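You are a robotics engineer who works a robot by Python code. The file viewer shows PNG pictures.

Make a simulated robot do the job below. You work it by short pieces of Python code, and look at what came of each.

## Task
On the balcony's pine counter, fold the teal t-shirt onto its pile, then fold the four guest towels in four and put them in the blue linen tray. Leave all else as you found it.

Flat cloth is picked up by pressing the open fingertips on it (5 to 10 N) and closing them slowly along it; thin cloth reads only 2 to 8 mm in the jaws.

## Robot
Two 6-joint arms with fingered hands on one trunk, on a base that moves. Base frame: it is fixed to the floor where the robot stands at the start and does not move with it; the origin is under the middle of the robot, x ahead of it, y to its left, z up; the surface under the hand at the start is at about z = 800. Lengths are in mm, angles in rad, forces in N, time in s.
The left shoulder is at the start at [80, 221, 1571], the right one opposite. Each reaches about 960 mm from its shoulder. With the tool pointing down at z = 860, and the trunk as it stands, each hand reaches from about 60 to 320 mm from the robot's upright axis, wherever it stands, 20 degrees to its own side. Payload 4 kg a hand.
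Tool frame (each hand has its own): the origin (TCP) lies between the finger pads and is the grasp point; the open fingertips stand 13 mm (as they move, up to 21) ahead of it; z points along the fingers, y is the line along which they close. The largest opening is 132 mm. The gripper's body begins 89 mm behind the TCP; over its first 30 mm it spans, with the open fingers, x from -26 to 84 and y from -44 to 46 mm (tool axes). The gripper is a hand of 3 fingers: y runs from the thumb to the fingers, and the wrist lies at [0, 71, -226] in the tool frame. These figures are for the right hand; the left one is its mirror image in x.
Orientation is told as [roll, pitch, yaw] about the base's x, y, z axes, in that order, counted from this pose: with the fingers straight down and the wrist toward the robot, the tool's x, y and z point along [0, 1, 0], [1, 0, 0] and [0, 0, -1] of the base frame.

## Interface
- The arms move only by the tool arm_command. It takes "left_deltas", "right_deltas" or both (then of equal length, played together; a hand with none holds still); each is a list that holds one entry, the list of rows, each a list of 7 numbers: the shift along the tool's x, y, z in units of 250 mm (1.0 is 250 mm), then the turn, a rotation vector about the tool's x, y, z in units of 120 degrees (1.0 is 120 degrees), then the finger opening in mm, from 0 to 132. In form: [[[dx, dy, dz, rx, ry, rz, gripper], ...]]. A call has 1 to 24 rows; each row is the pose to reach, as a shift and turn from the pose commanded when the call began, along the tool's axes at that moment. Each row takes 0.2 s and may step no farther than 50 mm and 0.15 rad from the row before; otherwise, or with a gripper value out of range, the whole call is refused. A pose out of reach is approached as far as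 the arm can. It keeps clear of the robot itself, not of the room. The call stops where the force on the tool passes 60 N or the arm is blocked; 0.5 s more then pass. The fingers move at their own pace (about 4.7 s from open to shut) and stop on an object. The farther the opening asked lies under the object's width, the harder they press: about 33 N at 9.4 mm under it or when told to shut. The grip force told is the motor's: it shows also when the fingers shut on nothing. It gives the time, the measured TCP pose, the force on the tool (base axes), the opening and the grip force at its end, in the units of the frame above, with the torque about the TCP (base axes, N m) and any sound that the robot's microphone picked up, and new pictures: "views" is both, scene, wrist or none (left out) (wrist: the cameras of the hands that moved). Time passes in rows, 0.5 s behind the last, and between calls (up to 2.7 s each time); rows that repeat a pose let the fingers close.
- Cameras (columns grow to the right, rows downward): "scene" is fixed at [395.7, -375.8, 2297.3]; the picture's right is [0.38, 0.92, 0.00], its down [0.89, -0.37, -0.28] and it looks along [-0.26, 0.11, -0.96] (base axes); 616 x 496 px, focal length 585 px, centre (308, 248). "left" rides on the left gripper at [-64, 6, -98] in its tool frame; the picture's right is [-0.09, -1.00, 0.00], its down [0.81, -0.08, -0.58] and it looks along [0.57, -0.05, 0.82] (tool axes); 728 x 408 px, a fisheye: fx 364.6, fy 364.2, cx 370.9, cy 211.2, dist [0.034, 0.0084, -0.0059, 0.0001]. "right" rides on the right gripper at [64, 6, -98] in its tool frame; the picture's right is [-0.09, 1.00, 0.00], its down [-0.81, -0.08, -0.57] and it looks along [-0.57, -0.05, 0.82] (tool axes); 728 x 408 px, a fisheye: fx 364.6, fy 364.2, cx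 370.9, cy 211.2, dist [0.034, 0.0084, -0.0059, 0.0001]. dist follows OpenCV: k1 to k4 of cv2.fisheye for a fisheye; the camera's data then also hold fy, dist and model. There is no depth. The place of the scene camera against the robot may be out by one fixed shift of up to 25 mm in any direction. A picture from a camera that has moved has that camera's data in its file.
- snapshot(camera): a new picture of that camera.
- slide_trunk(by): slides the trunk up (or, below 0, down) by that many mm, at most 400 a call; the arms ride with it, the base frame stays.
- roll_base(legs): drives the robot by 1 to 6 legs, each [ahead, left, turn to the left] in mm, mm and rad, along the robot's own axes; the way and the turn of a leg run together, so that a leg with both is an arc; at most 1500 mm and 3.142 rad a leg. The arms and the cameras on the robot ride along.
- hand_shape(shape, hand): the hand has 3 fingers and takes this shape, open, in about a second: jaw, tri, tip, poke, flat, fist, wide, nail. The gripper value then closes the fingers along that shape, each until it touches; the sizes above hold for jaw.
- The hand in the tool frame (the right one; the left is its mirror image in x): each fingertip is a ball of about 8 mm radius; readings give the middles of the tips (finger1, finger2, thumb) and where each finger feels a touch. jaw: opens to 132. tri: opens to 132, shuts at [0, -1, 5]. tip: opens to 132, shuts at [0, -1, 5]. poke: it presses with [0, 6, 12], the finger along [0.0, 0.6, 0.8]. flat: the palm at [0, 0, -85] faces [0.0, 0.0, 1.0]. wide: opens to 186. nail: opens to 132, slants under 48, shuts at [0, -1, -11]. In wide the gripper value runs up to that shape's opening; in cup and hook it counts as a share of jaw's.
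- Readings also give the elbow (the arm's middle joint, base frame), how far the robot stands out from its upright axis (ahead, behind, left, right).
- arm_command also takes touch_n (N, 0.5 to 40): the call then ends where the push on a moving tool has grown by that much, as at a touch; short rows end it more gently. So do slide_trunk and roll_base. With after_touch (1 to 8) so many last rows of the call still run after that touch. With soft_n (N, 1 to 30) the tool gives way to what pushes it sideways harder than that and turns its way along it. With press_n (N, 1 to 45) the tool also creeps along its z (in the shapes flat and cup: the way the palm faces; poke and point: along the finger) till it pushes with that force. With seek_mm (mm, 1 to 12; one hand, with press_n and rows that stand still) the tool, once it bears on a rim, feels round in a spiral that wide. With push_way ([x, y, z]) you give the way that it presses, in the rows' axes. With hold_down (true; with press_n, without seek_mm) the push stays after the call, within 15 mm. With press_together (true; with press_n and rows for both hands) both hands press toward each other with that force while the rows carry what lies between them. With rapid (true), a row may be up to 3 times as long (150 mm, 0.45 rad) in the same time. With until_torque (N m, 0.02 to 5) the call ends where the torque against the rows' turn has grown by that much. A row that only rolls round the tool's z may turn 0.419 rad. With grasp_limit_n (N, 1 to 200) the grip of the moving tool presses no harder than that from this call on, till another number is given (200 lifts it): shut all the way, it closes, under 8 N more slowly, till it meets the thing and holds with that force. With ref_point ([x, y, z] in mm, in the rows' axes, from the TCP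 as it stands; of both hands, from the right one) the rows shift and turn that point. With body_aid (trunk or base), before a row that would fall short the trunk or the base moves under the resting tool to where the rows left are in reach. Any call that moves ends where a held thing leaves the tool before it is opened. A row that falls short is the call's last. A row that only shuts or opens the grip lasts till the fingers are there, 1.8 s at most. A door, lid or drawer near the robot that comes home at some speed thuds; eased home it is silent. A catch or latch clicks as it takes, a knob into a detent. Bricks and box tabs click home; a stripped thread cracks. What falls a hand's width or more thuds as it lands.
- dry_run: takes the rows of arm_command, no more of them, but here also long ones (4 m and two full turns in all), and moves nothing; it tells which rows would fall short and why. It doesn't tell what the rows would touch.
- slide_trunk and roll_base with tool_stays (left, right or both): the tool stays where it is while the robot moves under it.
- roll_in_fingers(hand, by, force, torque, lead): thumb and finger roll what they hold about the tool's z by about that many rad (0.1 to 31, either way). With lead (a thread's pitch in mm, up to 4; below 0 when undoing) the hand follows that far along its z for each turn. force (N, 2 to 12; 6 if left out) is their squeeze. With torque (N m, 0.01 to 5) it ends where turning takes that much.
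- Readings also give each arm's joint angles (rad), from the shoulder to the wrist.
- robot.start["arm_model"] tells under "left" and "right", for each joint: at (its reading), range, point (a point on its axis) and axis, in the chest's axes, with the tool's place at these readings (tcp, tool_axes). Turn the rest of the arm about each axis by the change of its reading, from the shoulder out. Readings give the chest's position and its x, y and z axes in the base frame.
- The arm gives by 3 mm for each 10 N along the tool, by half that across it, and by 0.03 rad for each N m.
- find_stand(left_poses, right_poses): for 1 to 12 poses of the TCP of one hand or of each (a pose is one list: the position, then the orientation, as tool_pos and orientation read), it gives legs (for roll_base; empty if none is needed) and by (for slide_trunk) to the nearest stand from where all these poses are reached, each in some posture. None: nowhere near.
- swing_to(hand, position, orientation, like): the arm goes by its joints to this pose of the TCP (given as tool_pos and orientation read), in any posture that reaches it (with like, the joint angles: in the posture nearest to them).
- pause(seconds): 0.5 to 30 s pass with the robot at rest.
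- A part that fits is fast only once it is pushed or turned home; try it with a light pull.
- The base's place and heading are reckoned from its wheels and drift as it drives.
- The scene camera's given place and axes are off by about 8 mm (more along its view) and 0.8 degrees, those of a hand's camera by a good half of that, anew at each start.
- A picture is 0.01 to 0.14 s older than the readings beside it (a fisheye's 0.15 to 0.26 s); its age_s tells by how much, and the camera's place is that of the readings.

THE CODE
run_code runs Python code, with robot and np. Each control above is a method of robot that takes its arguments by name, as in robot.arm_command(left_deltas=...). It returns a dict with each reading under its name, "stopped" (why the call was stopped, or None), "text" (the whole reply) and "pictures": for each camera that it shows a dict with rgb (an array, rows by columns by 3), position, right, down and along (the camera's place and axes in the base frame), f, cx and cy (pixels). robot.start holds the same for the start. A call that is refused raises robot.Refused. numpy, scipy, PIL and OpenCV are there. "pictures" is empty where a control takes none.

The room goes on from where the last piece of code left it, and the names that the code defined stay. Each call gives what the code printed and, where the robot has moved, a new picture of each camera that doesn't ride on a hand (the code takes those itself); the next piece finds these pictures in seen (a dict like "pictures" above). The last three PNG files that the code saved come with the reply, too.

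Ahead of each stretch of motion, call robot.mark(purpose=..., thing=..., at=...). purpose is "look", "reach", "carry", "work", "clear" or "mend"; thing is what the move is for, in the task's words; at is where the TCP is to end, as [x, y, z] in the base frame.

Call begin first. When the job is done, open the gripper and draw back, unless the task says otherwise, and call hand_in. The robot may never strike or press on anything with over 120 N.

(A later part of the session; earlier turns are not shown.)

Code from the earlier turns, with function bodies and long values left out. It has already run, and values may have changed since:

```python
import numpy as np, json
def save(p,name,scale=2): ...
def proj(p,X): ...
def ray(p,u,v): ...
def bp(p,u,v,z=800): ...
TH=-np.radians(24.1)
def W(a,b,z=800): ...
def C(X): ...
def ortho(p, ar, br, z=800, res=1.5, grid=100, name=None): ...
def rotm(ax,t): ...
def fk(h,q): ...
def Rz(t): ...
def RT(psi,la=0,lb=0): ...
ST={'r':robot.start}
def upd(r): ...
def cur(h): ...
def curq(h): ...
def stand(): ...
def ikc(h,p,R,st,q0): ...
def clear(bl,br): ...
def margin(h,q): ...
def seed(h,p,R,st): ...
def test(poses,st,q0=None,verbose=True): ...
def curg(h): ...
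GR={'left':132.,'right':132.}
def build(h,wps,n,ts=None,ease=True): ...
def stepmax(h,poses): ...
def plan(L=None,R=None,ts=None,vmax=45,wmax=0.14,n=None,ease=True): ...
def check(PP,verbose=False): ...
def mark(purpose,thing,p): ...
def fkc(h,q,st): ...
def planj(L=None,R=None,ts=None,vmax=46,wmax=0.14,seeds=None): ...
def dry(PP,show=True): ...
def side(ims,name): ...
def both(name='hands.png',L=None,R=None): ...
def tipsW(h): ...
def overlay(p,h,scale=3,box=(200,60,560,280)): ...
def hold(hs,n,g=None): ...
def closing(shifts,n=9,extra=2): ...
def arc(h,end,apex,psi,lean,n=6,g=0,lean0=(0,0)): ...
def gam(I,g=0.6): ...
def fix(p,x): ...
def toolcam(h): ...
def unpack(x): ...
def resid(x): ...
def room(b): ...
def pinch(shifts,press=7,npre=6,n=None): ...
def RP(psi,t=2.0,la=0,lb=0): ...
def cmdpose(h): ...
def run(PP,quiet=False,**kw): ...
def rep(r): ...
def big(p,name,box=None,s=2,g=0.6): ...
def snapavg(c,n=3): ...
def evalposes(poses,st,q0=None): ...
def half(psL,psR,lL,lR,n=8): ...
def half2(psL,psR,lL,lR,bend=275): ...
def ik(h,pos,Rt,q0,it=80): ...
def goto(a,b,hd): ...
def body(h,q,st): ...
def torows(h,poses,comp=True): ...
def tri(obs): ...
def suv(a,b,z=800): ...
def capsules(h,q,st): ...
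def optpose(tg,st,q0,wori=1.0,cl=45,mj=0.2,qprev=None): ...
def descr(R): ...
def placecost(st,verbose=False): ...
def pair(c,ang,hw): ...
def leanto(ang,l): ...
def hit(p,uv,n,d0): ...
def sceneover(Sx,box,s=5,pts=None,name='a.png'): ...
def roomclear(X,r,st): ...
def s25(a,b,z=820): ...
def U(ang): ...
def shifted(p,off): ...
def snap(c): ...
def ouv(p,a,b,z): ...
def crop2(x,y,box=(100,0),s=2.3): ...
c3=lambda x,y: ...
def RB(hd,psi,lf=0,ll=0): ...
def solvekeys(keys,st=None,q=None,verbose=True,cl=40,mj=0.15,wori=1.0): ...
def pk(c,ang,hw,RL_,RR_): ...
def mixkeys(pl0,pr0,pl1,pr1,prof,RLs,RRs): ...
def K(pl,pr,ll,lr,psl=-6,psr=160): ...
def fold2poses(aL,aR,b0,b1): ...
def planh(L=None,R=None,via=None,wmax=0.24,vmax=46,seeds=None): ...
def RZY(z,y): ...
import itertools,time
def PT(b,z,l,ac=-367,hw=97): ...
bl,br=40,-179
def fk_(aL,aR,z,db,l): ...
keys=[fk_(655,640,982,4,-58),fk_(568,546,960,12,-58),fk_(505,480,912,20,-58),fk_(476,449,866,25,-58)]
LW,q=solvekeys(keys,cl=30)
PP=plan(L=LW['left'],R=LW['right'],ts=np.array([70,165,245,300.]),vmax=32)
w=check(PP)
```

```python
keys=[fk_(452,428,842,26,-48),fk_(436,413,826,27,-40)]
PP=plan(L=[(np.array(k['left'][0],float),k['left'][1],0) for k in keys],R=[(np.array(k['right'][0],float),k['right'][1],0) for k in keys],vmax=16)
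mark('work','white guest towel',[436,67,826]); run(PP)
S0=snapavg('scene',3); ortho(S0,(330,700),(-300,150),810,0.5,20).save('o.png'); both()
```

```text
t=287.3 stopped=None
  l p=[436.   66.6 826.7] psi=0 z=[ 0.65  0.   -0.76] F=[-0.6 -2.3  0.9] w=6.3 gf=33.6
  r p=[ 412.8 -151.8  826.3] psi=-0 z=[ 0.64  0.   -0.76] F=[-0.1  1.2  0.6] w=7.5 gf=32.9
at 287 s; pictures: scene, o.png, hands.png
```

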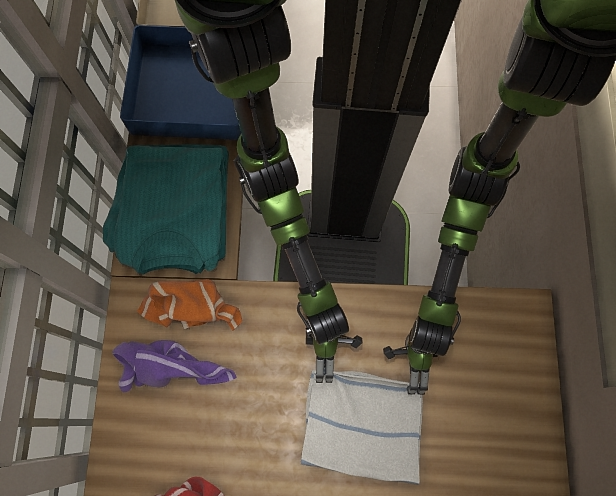

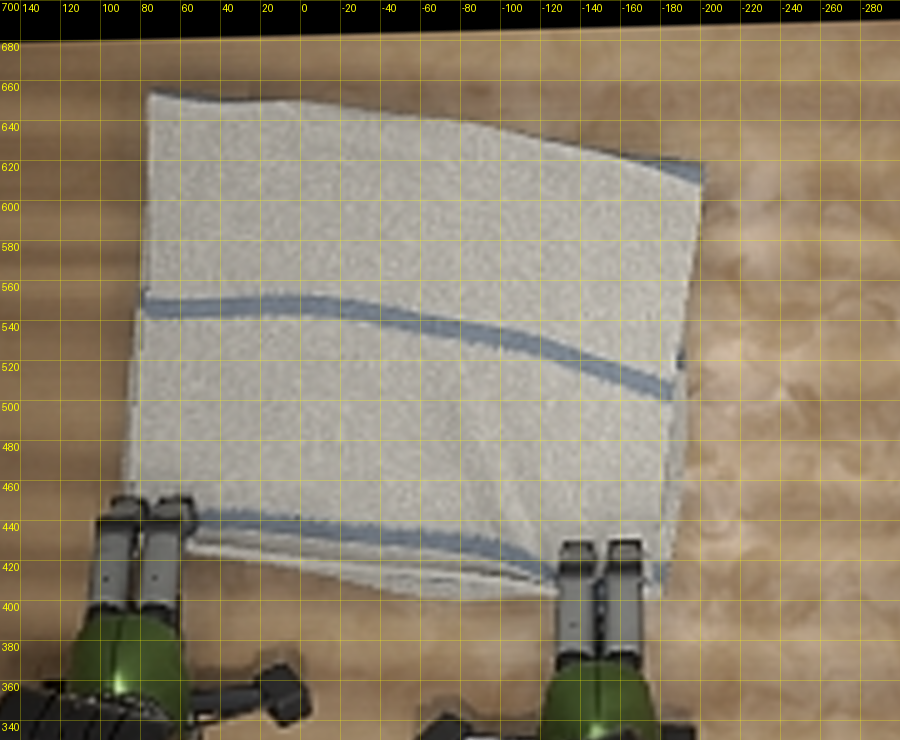

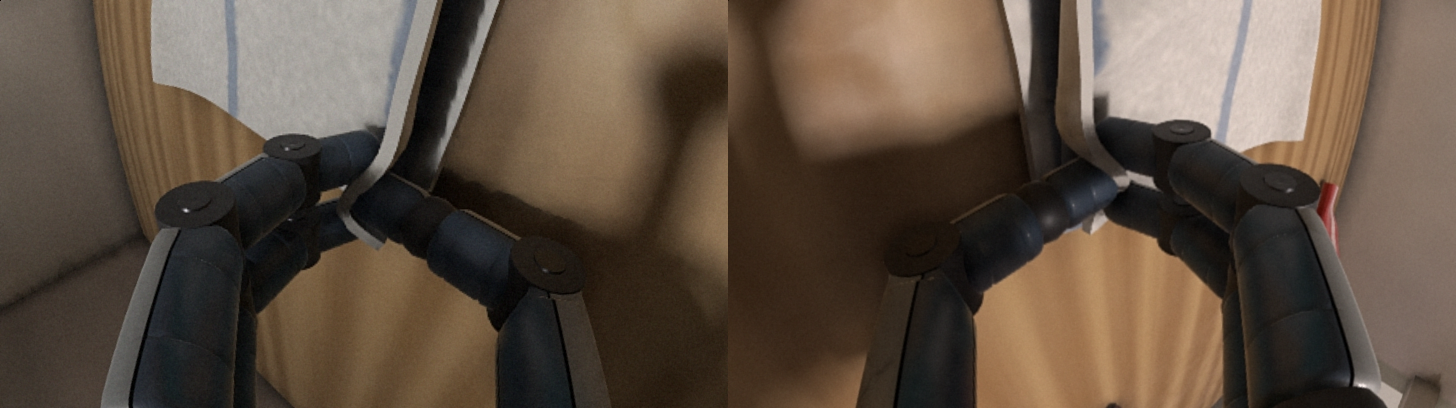

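```python
def xf(p,R,s_from,s_to):
    """pose that has the same place relative to the robot at s_to as (p,R) has at s_from"""
    Q=Rz(np.radians(s_to[2]-s_from[2])); o1=np.array([s_from[0],s_from[1],s_from[3]]); o2=np.array([s_to[0],s_to[1],s_to[3]])
    return Q@(np.array(p,float)-o1)+o2, Q@R
def midposes(near,far,z,ins=(20,22),spl=5):
    near=np.array(near,float); far=np.array(far,float); u=(far-near)/np.linalg.norm(far-near); ang=np.degrees(np.arctan2(u[1],u[0]))
    return {'left':(np.r_[far-ins[1]*u,z],RP(ang-90,1.5,spl*u[0],spl*u[1])),'right':(np.r_[near+ins[0]*u,z],RP(ang-90,1.5,-spl*u[0],-spl*u[1]))}
near,far=(412,-47),(642,-63)
for spl in (0,5):
  for st in itertools.product((130,160),(-30,30),(-30,-42),(1586,1550)):
    w=evalposes([midposes(near,far,z,spl=spl) for z in (817,900)],st)
    if w['e']<3: print(spl,st,{k:w[k] for k in ('e','m','clr')})
```

```text
0 (130, -30, -30, 1586) {'e': 0.03, 'm': 0.19, 'clr': 12.5}
0 (130, -30, -30, 1550) {'e': 0.01, 'm': 0.1, 'clr': 10.47}
0 (130, -30, -42, 1586) {'e': 0.05, 'm': 0.2, 'clr': 6.1}
0 (130, -30, -42, 1550) {'e': 0.02, 'm': 0.11, 'clr': 3.4}
0 (130, 30, -30, 1586) {'e': 0.02, 'm': 0.16, 'clr': 16.56}
0 (130, 30, -30, 1550) {'e': 0.11, 'm': 0.06, 'clr': 16.5}
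0 (130, 30, -42, 1586) {'e': 0.1, 'm': 0.14, 'clr': 16.51}
0 (130, 30, -42, 1550) {'e': 0.1, 'm': 0.05, 'clr': 16.49}
0 (160, -30, -30, 1586) {'e': 0.02, 'm': 0.15, 'clr': 16.55}
0 (160, -30, -30, 1550) {'e': 0.01, 'm': 0.06, 'clr': 16.56}
0 (160, -30, -42, 1586) {'e': 0.23, 'm': 0.17, 'clr': 14.42}
0 (160, -30, -42, 1550) {'e': 0.01, 'm': 0.08, 'clr': 12.05}
0 (160, 30, -30, 1586) {'e': 0.1, 'm': 0.12, 'clr': 16.49}
0 (160, 30, -30, 1550) {'e': 0.04, 'm': 0.02, 'clr': 16.55}
0 (160, 30, -42, 1586) {'e': 0.05, 'm': 0.11, 'clr': 16.54}
0 (160, 30, -42, 1550) {'e': 0.07, 'm': 0.01, 'clr': 16.51}
5 (130, -30, -30, 1586) {'e': 0.08, 'm': 0.16, 'clr': 23.6}
5 (130, -30, -30, 1550) {'e': 0.01, 'm': 0.06, 'clr': 12.01}
5 (130, -30, -42, 1586) {'e': 0.03, 'm': 0.16, 'clr': 13.71}
5 (130, -30, -42, 1550) {'e': 0.01, 'm': 0.07, 'clr': 2.01}
5 (130, 30, -30, 1586) {'e': 0.12, 'm': 0.14, 'clr': 35.29}
5 (130, 30, -30, 1550) {'e': 0.04, 'm': 0.03, 'clr': 35.35}
5 (130, 30, -42, 1586) {'e': 0.03, 'm': 0.11, 'clr': 35.35}
5 (130, 30, -42, 1550) {'e': 0.26, 'm': 0.01, 'clr': 26.64}
5 (160, -30, -30, 1586) {'e': 0.03, 'm': 0.12, 'clr': 32.96}
5 (160, -30, -30, 1550) {'e': 0.01, 'm': 0.03, 'clr': 19.38}
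5 (160, -30, -42, 1586) {'e': 0.03, 'm': 0.13, 'clr': 24.39}
5 (160, -30, -42, 1550) {'e': 0.01, 'm': 0.04, 'clr': 11.07}
5 (160, 30, -30, 1586) {'e': 0.01, 'm': 0.1, 'clr': 35.35}
5 (160, 30, -30, 1550) {'e': 1.69, 'm': 0.0, 'clr': 35.19}
5 (160, 30, -42, 1586) {'e': 0.21, 'm': 0.08, 'clr': 35.24}
at 287 s; pictures: none, as the robot has not moved
```

```python
SP=(122,20,-33,1586)
def release(hs,g=40,dz=12,n=5):
    PP={}
    for h in hs:
        p,R=cur(h); PP[h]=[(p+[0,0,dz*(i+1)/n],R,g) for i in range(n)]
    return PP
hov=midposes(near,far,885)
st=stand(); T={h:xf(*hov[h],SP,st) for h in hov}; print({h:(T[h][0].round(),descr(T[h][1])) for h in T})
pL,RL=cur('left'); pR,RR=cur('right')
PP=plan(L=[(pL+[0,0,12],RL,40),(pL+[-6,4,48],RT(-6,-34,0),58),(T['left'][0]+[8,0,8],RT(-40,-10,0),58),(T['left'][0],T['left'][1],58)],
        R=[(pR+[0,0,12],RR,40),(pR+[-12,0,48],RT(-6,-34,0),58),(np.array([280,-85,892.]),RT(-42,-18,0),58),(T['right'][0],T['right'][1],58)],ts=np.array([4,7,13,17.]),ease=False)
w=check(PP); ok=dry(PP,False)
```

```text
{'left': (array([415.,  99., 885.]), (-65, 4, 3)), 'right': (array([245.,  18., 885.]), (-65, -5, -1))}
rows 15 {'e': 0.24, 'clr': 35.36, 'm': 0.14, 'L': 238.0, 'B': 453.0, 'W': 333.0, 'Z': 72.0, 'dq': 0.16} {'left': array([-0.2,  0.2,  1.1, -0.5, -1.8, -1. ]), 'right': array([-0.8, -0. ,  1.4,  0.7, -1.2,  1.7])}
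at 287 s; pictures: scene
```

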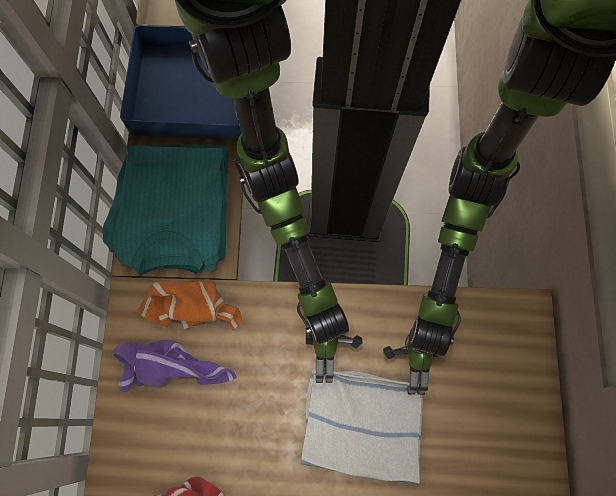

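```python
def after(PP0,fn):
    """plan the next piece as if PP0 had been run; returns the joined rows"""
    global cur
    c0=cur; G0=dict(GR)
    try:
        cur=lambda h:(PP0[h][-1][0],PP0[h][-1][1]) if h in PP0 else c0(h)
        for h in PP0: GR[h]=PP0[h][-1][2]
        P1=fn()
    finally:
        cur=c0; GR.update(G0)
    out={}; n0=len(next(iter(PP0.values()))); n1=len(next(iter(P1.values())))
    for h in set(PP0)|set(P1):
        a=PP0.get(h) or [(c0(h)[0],c0(h)[1],G0[h])]*n0
        out[h]=list(a)+list(P1.get(h) or [a[-1]]*n1)
    return out
PP=after(release(['left','right'],40,11,5),lambda:plan(L=[(pL+[-6,4,48],RT(-5,-35,0),58),(T['left'][0]+[8,0,8],RT(-40,-10,0),58),(T['left'][0],T['left'][1],58)],
        R=[(pR+[-12,0,48],RT(-5,-35,0),58),(np.array([280,-85,892.]),RT(-42,-18,0),58),(T['right'][0],T['right'][1],58)],ts=np.array([3,9,13.]),ease=False))
w=check(PP)
if w['e']<2 and w['clr']>18 and dry(PP,False):
    mark('clear','white guest towel',T['left'][0]); run(PP)
    S0=snapavg('scene',3); ortho(S0,(330,700),(-300,150),808,0.5,20).save('o.png')
```

```text
rows 17 {'e': 0.03, 'clr': 35.36, 'm': 0.14, 'L': 238.0, 'B': 453.0, 'W': 333.0, 'Z': 73.0, 'dq': 0.15} {'left': array([-0.2,  0.2,  1.1, -0.5, -1.8, -1. ]), 'right': array([-0.8, -0. ,  1.4,  0.7, -1.2,  1.7])}
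t=291.3 stopped=None
  l p=[414.4  98.4 884.9] psi=-65 z=[-0.07 -0.06 -1.  ] F=[-0.4  0.7  0. ] w=56.7 gf=0.0
  r p=[244.7  19.1 884.8] psi=-65 z=[ 0.09  0.01 -1.  ] F=[-0.2 -0.4  0.5] w=57.3 gf=0.1
at 291 s; pictures: scene, o.png
```

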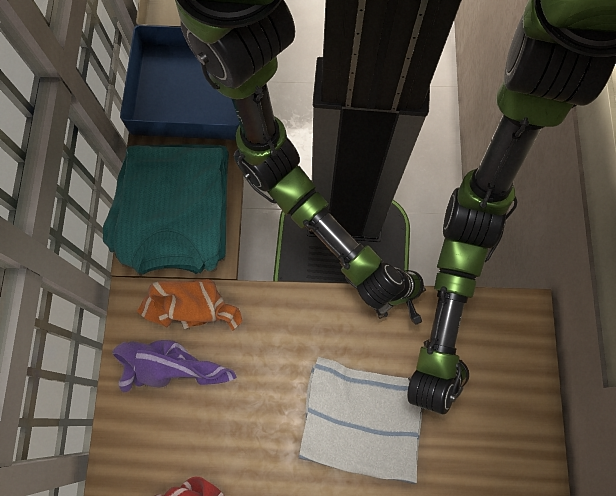

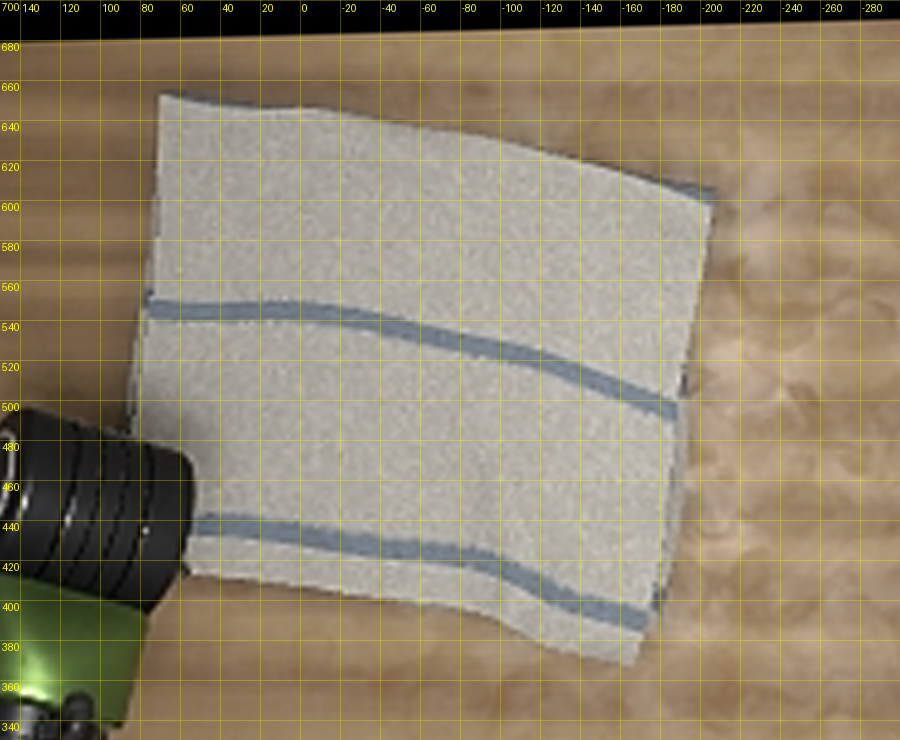

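```python
near,far=(402,-42),(635,-69)
mark('reach','white guest towel',[613,-66,885])
r=upd(robot.roll_base(legs=[goto(115,22,-34.5)])); rep(r); print(stand())
S0=snapavg('scene',3); ortho(S0,(330,700),(-300,150),808,0.5,20).save('o.png'); pl=snapavg('left',2); pr=snapavg('right',2); both()
```

```text
t=293.4 stopped=None
  l p=[606.7 -79.3 885.8] psi=-96 z=[-0.09 -0.01 -1.  ] F=[-0.2  0.8  0.1] w=56.7 gf=0.1
  r p=[420.2 -59.  885.2] psi=-96 z=[ 0.09 -0.04 -1.  ] F=[-0.3  0.3  0.2] w=57.3 gf=0.0 
(np.float64(111.94354938623378), np.float64(20.606109550612317), np.float64(-34.97194867798787), np.float64(1586.0))
at 293 s; pictures: scene, o.png, hands.png
```

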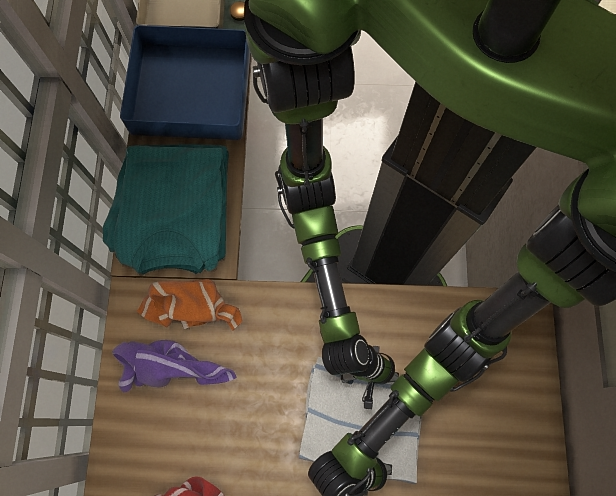

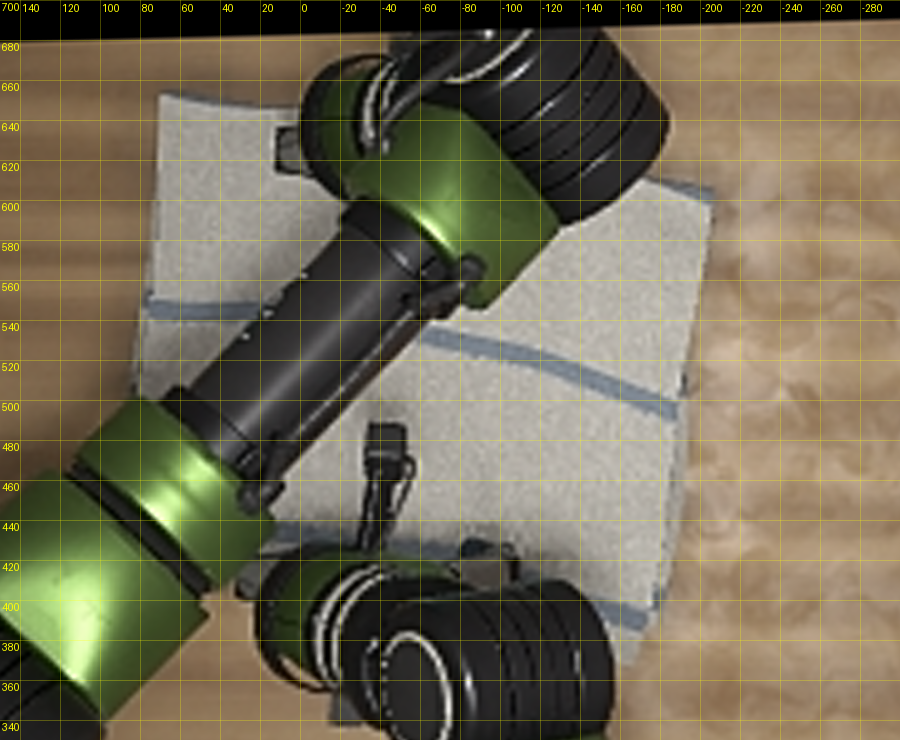

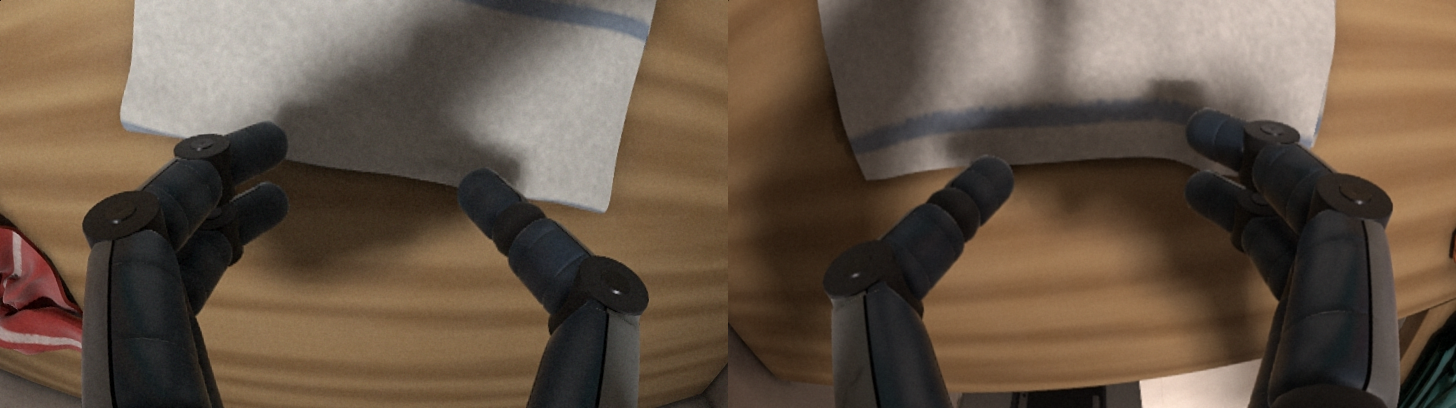

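```python
z0=(0,0,1)
print('far R',hit(pl,(121,127),z0,812),'far L',hit(pl,(607,211),z0,812),'far mid',hit(pl,(370,174),z0,812))
print('near L',hit(pr,(866-728,180),z0,808),'near mid',hit(pr,(1100-728,160),z0,808), 'R side',hit(pr,(1318-728,135),z0,804),hit(pr,(1334-728,40),z0,804),'L side',hit(pr,(845-728,110),z0,808))
A=ortho(pl,(330,700),(-300,150),810,0.75,20); B=ortho(pr,(330,700),(-300,150),808,0.75,20); side([A,B],'o.png')
```

```text
far R [ 601. -227.  812.] far L [658.  71. 812.] far mid [635. -81. 812.]
near L [414.  90. 808.] near mid [394. -55. 808.] R side [ 386. -188.  804.] [ 443. -198.  804.] L side [459.  84. 808.]
at 293 s; pictures: o.png
```

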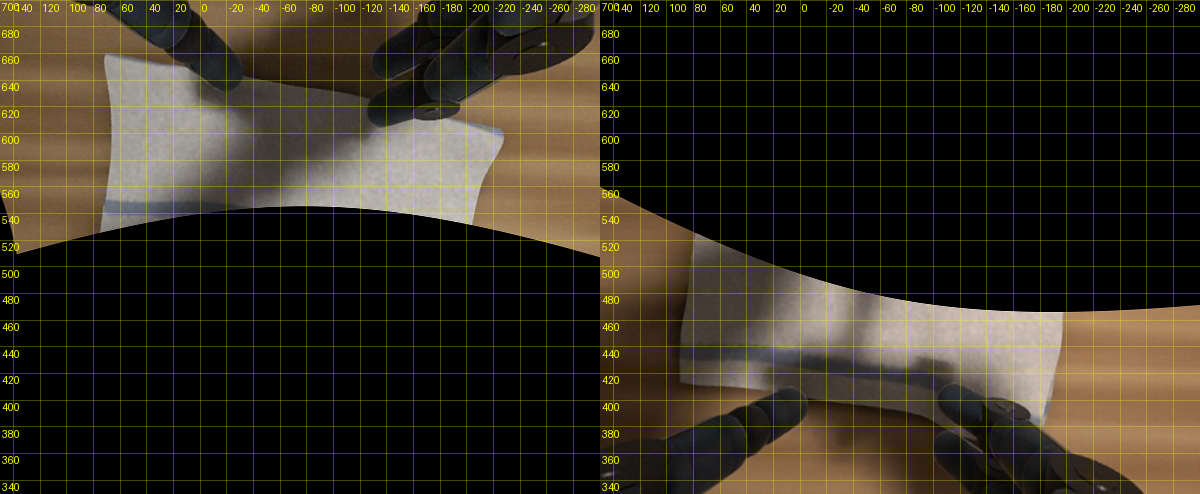

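```python
near,far=(403,-47),(634,-73)
M=midposes(near,far,826)
PP=plan(L=[(M['left'][0],M['left'][1],58)],R=[(M['right'][0],M['right'][1],58)],vmax=22)
w=check(PP)
if w['e']<2 and w['clr']>15 and dry(PP,False):
    mark('reach','white guest towel',M['left'][0]); run(PP,quiet=True)
    r=pinch({'left':(0,0),'right':(0,0)},press=8,npre=5,n=12)
    both(); print(r['left_fingertips'],r['right_fingertips'])
```

```text
rows 4 {'e': 0.28, 'clr': 35.34, 'm': 0.22, 'L': 223.0, 'B': 290.0, 'W': 441.0, 'Z': 98.0, 'dq': 0.1} {'left': array([-0.1,  0.3,  0.8, -0.5, -1.6, -0.9]), 'right': array([-0.9,  0. ,  1.2,  0.7, -1. ,  1.6])}
t=302.4 stopped=None
  l p=[612.6 -71.3 816.9] psi=-96 z=[-0.09 -0.02 -1.  ] F=[-3.2 -0.6  7.3] w=15.3 gf=32.7
  r p=[426.4 -49.5 818. ] psi=-97 z=[ 0.08 -0.04 -1.  ] F=[ 0.4 -1.   7.6] w=17.1 gf=33.2 
[[-12.6, 12.4, 2.8], [12.4, 9.6, 3.5], [0.1, -9.7, 0.6]] [[12.0, 12.5, 2.9], [-12.0, 12.4, 3.0], [-0.4, -10.0, -0.2]]
at 303 s; pictures: scene, hands.png
```

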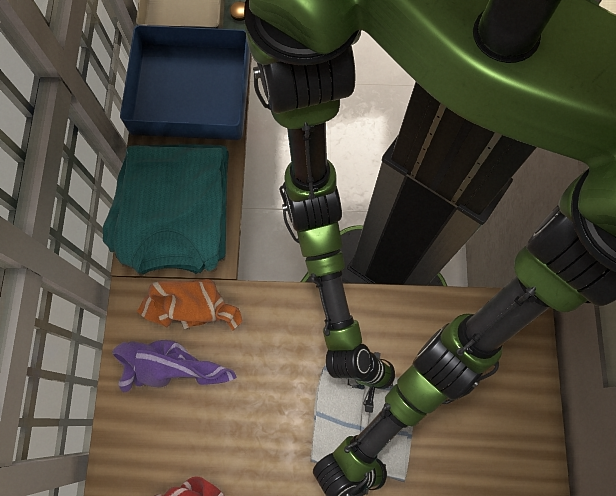

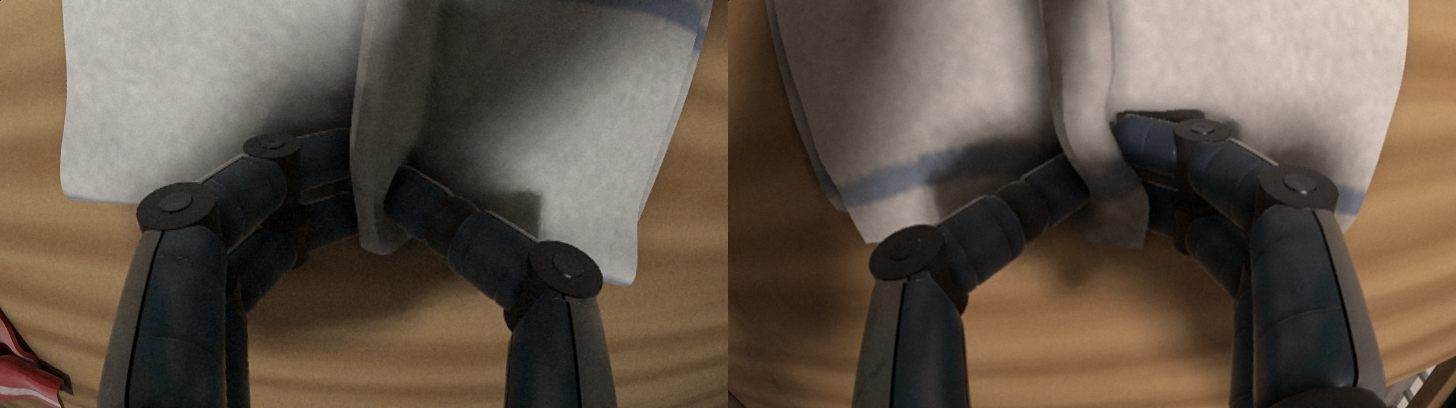

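```python
pL,RL=cur('left'); pR,RR=cur('right'); c0=(pL+pR)/2; hw=np.linalg.norm((pL-pR)[:2])/2; ang0=np.degrees(np.arctan2(*(pL-pR)[1::-1])); print(c0,hw,ang0)
def PQ(c,ang,l,hw,spl=5,g=0):
    """pair centred at c, left hand toward ang; closing line across; leaning l toward the thumbs"""
    u=np.array([np.cos(np.radians(ang)),np.sin(np.radians(ang)),0]); o={}
    for h,s in (('left',1),('right',-1)):
        R=RP(ang-90,l); R=R@rotm([0,1,0],0); y=R[:,1]; Rs=rotm(y,np.radians(spl))@R
        if (-Rs[:,2])@u*s<0: Rs=rotm(y,-np.radians(spl))@R
        o[h]=(np.array(c,float)+s*hw*u,Rs,g)
    return o
st=stand(); fw=np.array([np.cos(np.radians(st[2])),np.sin(np.radians(st[2])),0]); cc=np.array([st[0],st[1],0])+470*fw
keys=[PQ([c0[0],c0[1],880],ang0,2,hw),PQ([c0[0],c0[1]-4,945],ang0+3,10,hw),PQ([(c0[0]+cc[0])/2+10,(c0[1]+cc[1])/2,1000],(ang0+st[2]+90)/2,30,hw),PQ([cc[0],cc[1],1030],st[2]+90,48,hw)]
LW,q=solvekeys(keys,cl=25)
PP=plan(L=LW['left'],R=LW['right'],ts=np.array([4,7,12,17.]),vmax=30)
print([round(np.linalg.norm(a[0]-b[0])) for a,b in zip(PP['left'],PP['right'])])
w=check(PP)
```

```text
[519.49091991 -60.3899754  817.45      ] 93.74169296529696 -6.664595275898685
0 [('l', [613, -71, 880], (-97, 5, 1), [-0.1, 0.2, 1.1, -0.5, -1.8, -1.0]), ('r', [426, -50, 880], (-97, -5, 3), [-0.9, -0.0, 1.4, 0.7, -1.1, 1.7])] 34
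4 [('l', [613, -70, 945], (-96, 4, 13), [-0.1, 0.1, 1.5, -0.4, -1.9, -1.1]), ('r', [426, -58, 945], (-93, -4, 10), [-0.9, -0.0, 1.6, 0.5, -1.3, 1.9])] 26
4 [('l', [605, -116, 1000], (-68, -10, 32), [-0.0, -0.1, 1.8, -0.0, -1.9, -0.6]), ('r', [434, -193, 1000], (-64, -17, 25), [-0.8, -0.1, 1.8, 0.2, -1.7, 1.3])] 32
0 [('l', [552, -172, 1030], (-37, -36, 32), [-0.4, -0.2, 2.0, 0.0, -1.6, 0.3]), ('r', [445, -325, 1030], (-33, -42, 23), [-0.4, -0.2, 2.0, 0.0, -1.6, 0.3])] 34
[187, 187, 187, 187, 187, 187, 187, 187, 188, 188, 188, 187, 186, 184, 184, 184, 186, 188, 189, 189, 188, 188, 187, 187, 187, 187, 187]
rows 27 {'e': 0.27, 'clr': 26.36, 'm': 0.11, 'L': 181.0, 'B': 289.0, 'W': 351.0, 'Z': 94.0, 'dq': 0.12} {'left': array([-0.4, -0.2,  2. ,  0. , -1.6,  0.3]), 'right': array([-0.4, -0.2,  2. ,  0. , -1.6,  0.3])}
at 303 s; pictures: none, as the robot has not moved
```

```python
def sub(PP,i,j=None): return {h:PP[h][i:j] for h in PP}
PP=plan(L=LW['left'],R=LW['right'],ts=np.array([4,7,12,17.]),vmax=36)
n=len(PP['left']); k=next(i for i in range(n) if PP['left'][i][0][2]>945)+1; print(n,k)
REST=sub(PP,k)
if dry(sub(PP,0,k),False):
    mark('work','white guest towel',PP['left'][k-1][0]); run(sub(PP,0,k))
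    both(); S0=snapavg('scene',2); big(S0,'o.png',(230,290,500,496),4,0.8)
```

```text
22 10
t=305.3 stopped=None
  l p=[612.8 -70.  951.4] psi=-94 z=[-0.05 -0.25 -0.97] F=[-3.  -0.4 -0.9] w=14.1 gf=33.1
  r p=[425.4 -63.3 950.3] psi=-91 z=[ 0.09 -0.2  -0.98] F=[ 1.4  0.3 -0.1] w=15.6 gf=33.3
at 307 s; pictures: scene, hands.png, o.png
```

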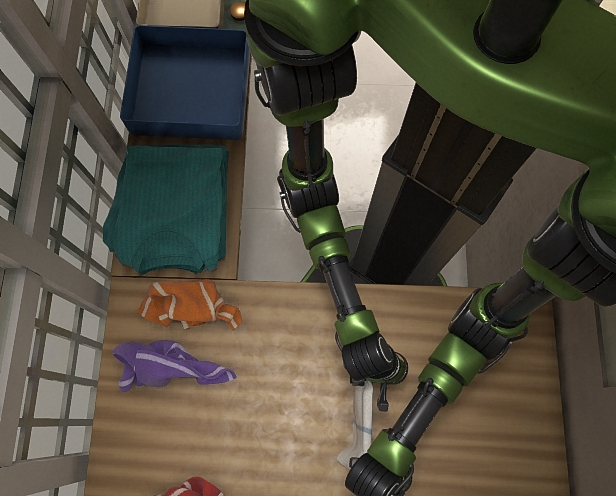

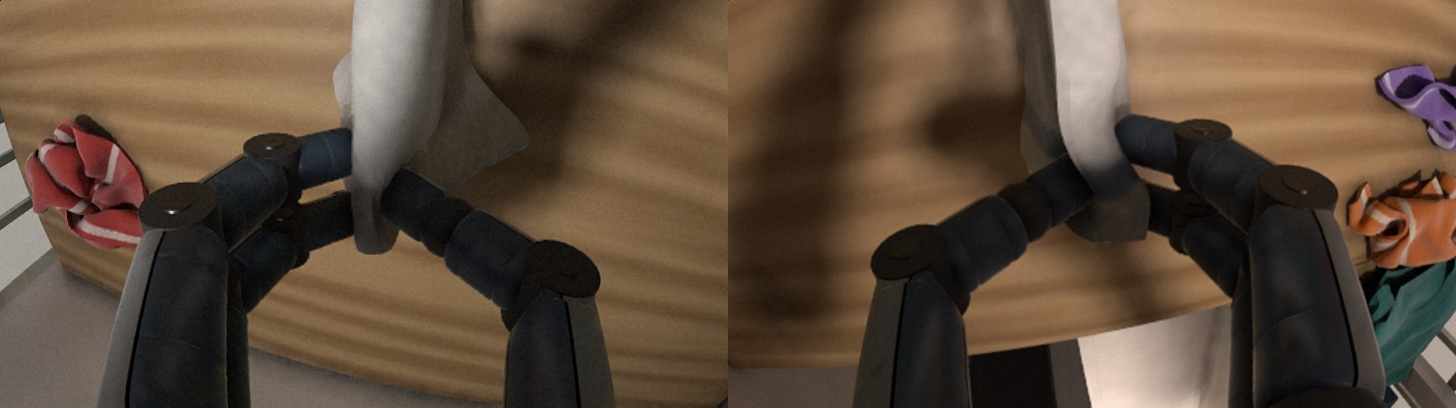

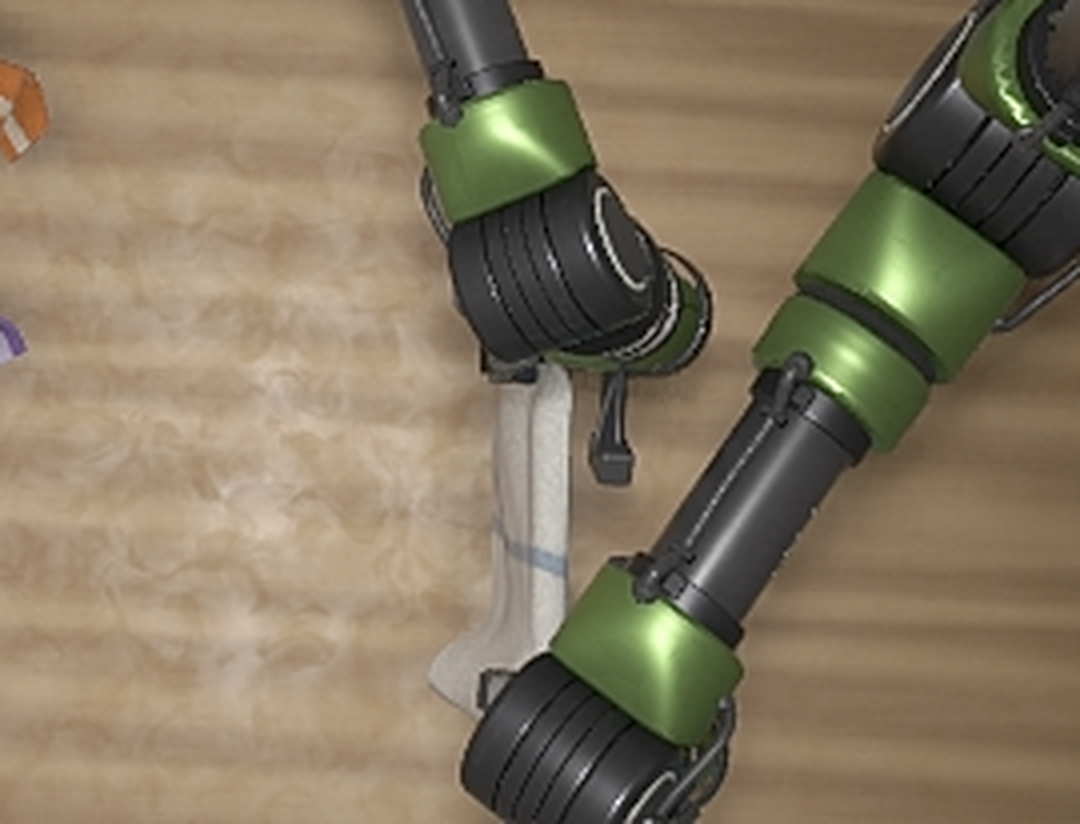

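```python
w=check(REST)
if dry(REST,False):
    mark('carry','white guest towel',REST['left'][-1][0]); run(REST)
    both(); S0=snapavg('scene',2); big(S0,'o.png',(180,270,450,476),4,0.8)
print(goto(-367,-60,-90))
```

```text
rows 12 {'e': 0.01, 'clr': 27.43, 'm': 0.11, 'L': 181.0, 'B': 297.0, 'W': 351.0, 'Z': 231.0, 'dq': 0.15} {'left': array([-0.4, -0.2,  2. ,  0. , -1.6,  0.3]), 'right': array([-0.4, -0.2,  2. ,  0. , -1.6,  0.3])}
t=310.0 stopped=None
  l p=[ 552.1 -172.5 1030.1] psi=-35 z=[ 0.56 -0.5  -0.66] F=[-3.4 -2.4  0.9] w=12.6 gf=32.9
  r p=[ 444.3 -324.8 1030.6] psi=-35 z=[ 0.65 -0.35 -0.67] F=[ 0.5  2.8 -0.1] w=15.0 gf=32.7 
[-154.74377024712132, -483.74996201081376, -0.9604206765255301]
at 311 s; pictures: scene, hands.png, o.png
```

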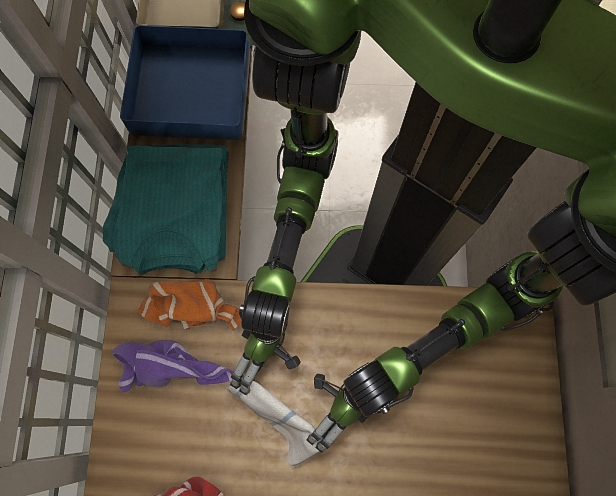

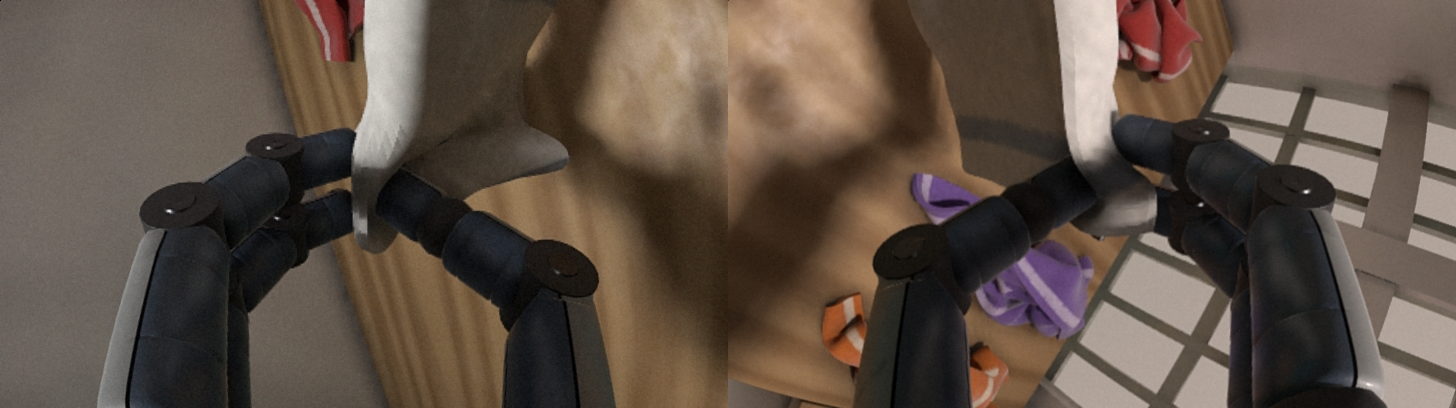

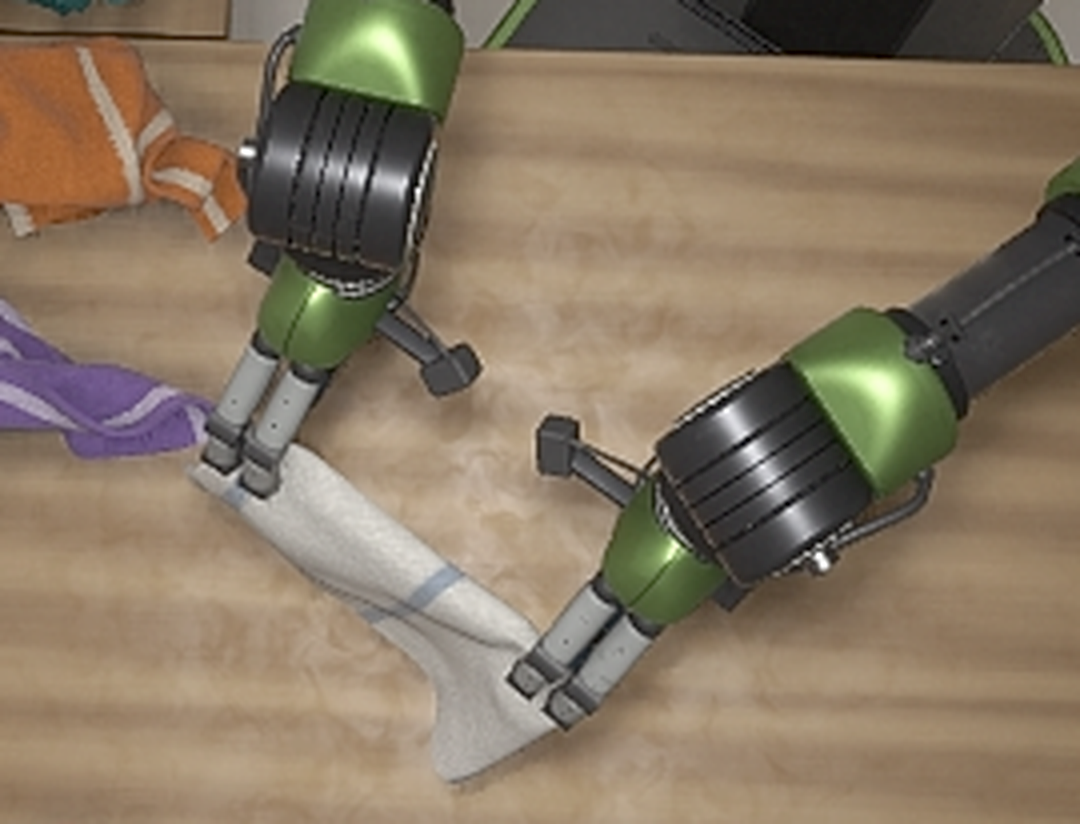

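```python
def legs(pts):
    x,y,th=ST['r']['robot x, y, heading']; out=[]; p=np.array([x,y])
    for a,b,hd in pts:
        t=W(a,b,0)[:2]; dth=np.radians(hd)+TH-th
        k=1 if abs(dth)<1e-3 else (dth/2)/np.sin(dth/2)
        v=Rz(-(th+dth/2))[:2,:2]@(t-p)*k; out.append([float(v[0]),float(v[1]),float(dth)]); p=t; th+=dth
    return out
mark('carry','white guest towel',[-273,-485,1030])
r=upd(robot.roll_base(legs=legs([(-128,30,-62),(-367,-12,-90)]))); rep(r); print(stand())
S0=snapavg('scene',3); ortho(S0,(-600,-150),(-750,-300),882,0.6,20).save('o.png'); pl=snapavg('left',2); pr=snapavg('right',2); both()
```

```text
t=314.3 stopped=None
  l p=[-281.  -486.  1030.1] psi=-90 z=[-0.1  -0.74 -0.66] F=[-4.2  1.2  0.7] w=12.0 gf=33.4
  r p=[-467.5 -484.4 1030.2] psi=-91 z=[ 0.08 -0.74 -0.67] F=[ 2.   0.8 -0.1] w=14.1 gf=32.6 
(np.float64(-370.5423998493444), np.float64(-16.545993892437387), np.float64(-90.6634463647039), np.float64(1585.9))
at 314 s; pictures: scene, o.png, hands.png
```

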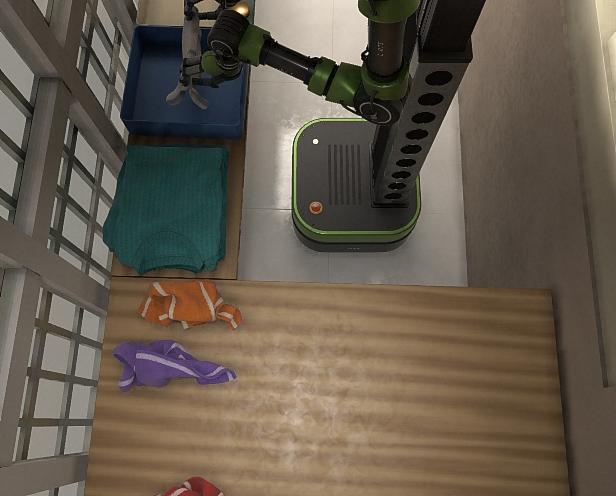

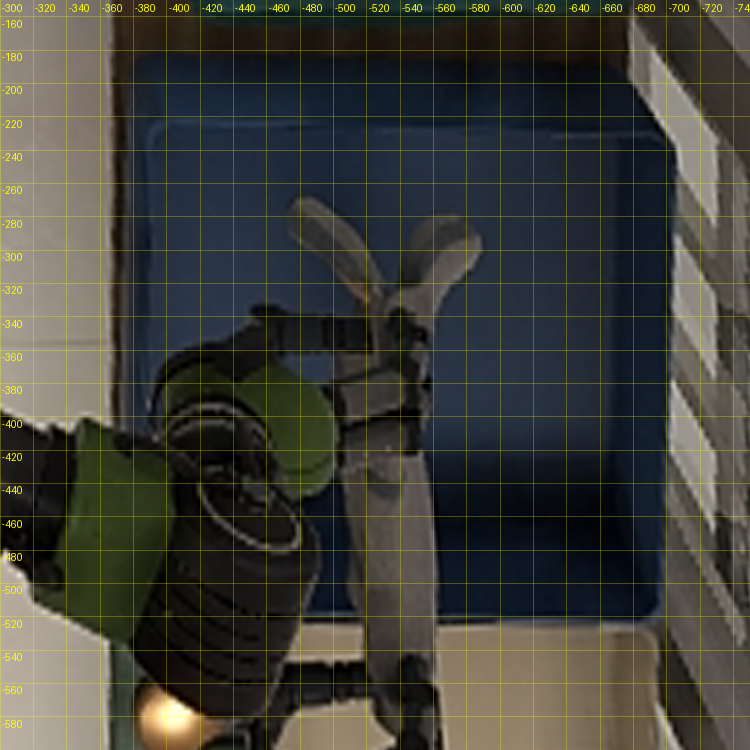

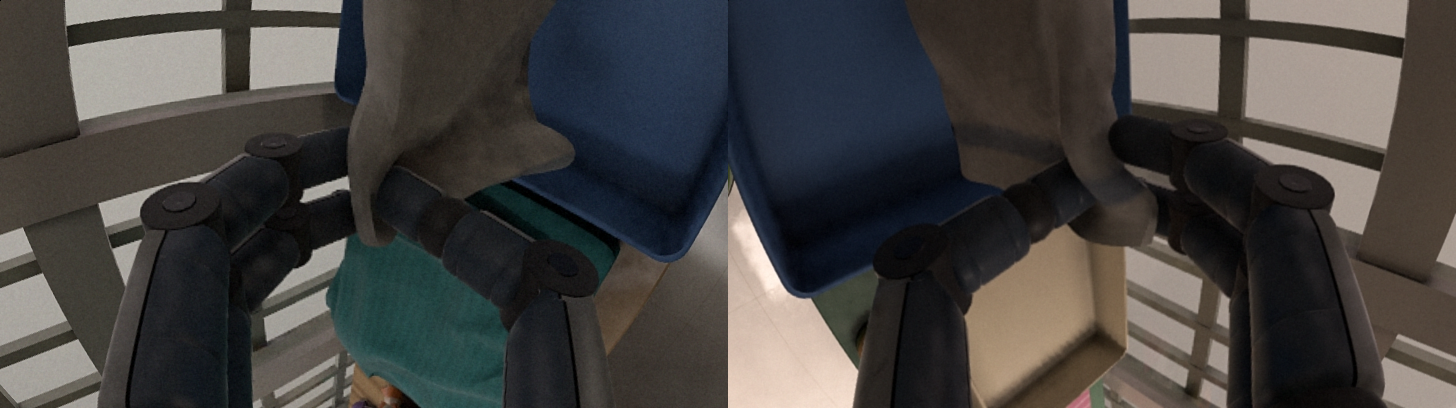

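```python
print('near flare',tri([(S0,ouv(S0,-274,-477,882)),(pl,(572,155))]))
print('near-left rim outer',hit(pl,(678,262),z0,882),'near-right rim outer',hit(pr,(797-728,297),z0,882))
print('left rim',hit(pl,(600,222),z0,882),hit(pl,(520,182),z0,882),' far-left',hit(pl,(338,98),z0,882),'near rim',hit(pl,(727,185),z0,882),hit(pr,(2,165),z0,882))
print('right rim',hit(pr,(850-728,283),z0,882),hit(pr,(1095-728,222),z0,882),'far',hit(pr,(1131-728,60),z0,882))
print('scene corners',[hit(S0,ouv(S0,a,b,882),z0,882) for a,b in ((-222,-386),(-230,-703),(-522,-695))])
big(pl,'a.png',(300,0,728,300),3,0.55); big(pr,'b.png',(0,0,450,320),3,0.55)
```

```text
near flare (array([-274. , -471.8,  880.2]), [5.5, 5.5])
near-left rim outer [-243. -379.  882.] near-right rim outer [-533. -365.  882.]
left rim [-242. -434.  882.] [-244. -494.  882.]  far-left [-254. -692.  882.] near rim [-295. -374.  882.] [-445. -366.  882.]
right rim [-543. -400.  882.] [-611. -619.  882.] far [-464. -690.  882.]
scene corners [array([-220., -385.,  882.]), array([-228., -702.,  882.]), array([-520., -693.,  882.])]
at 314 s; pictures: a.png, b.png
```

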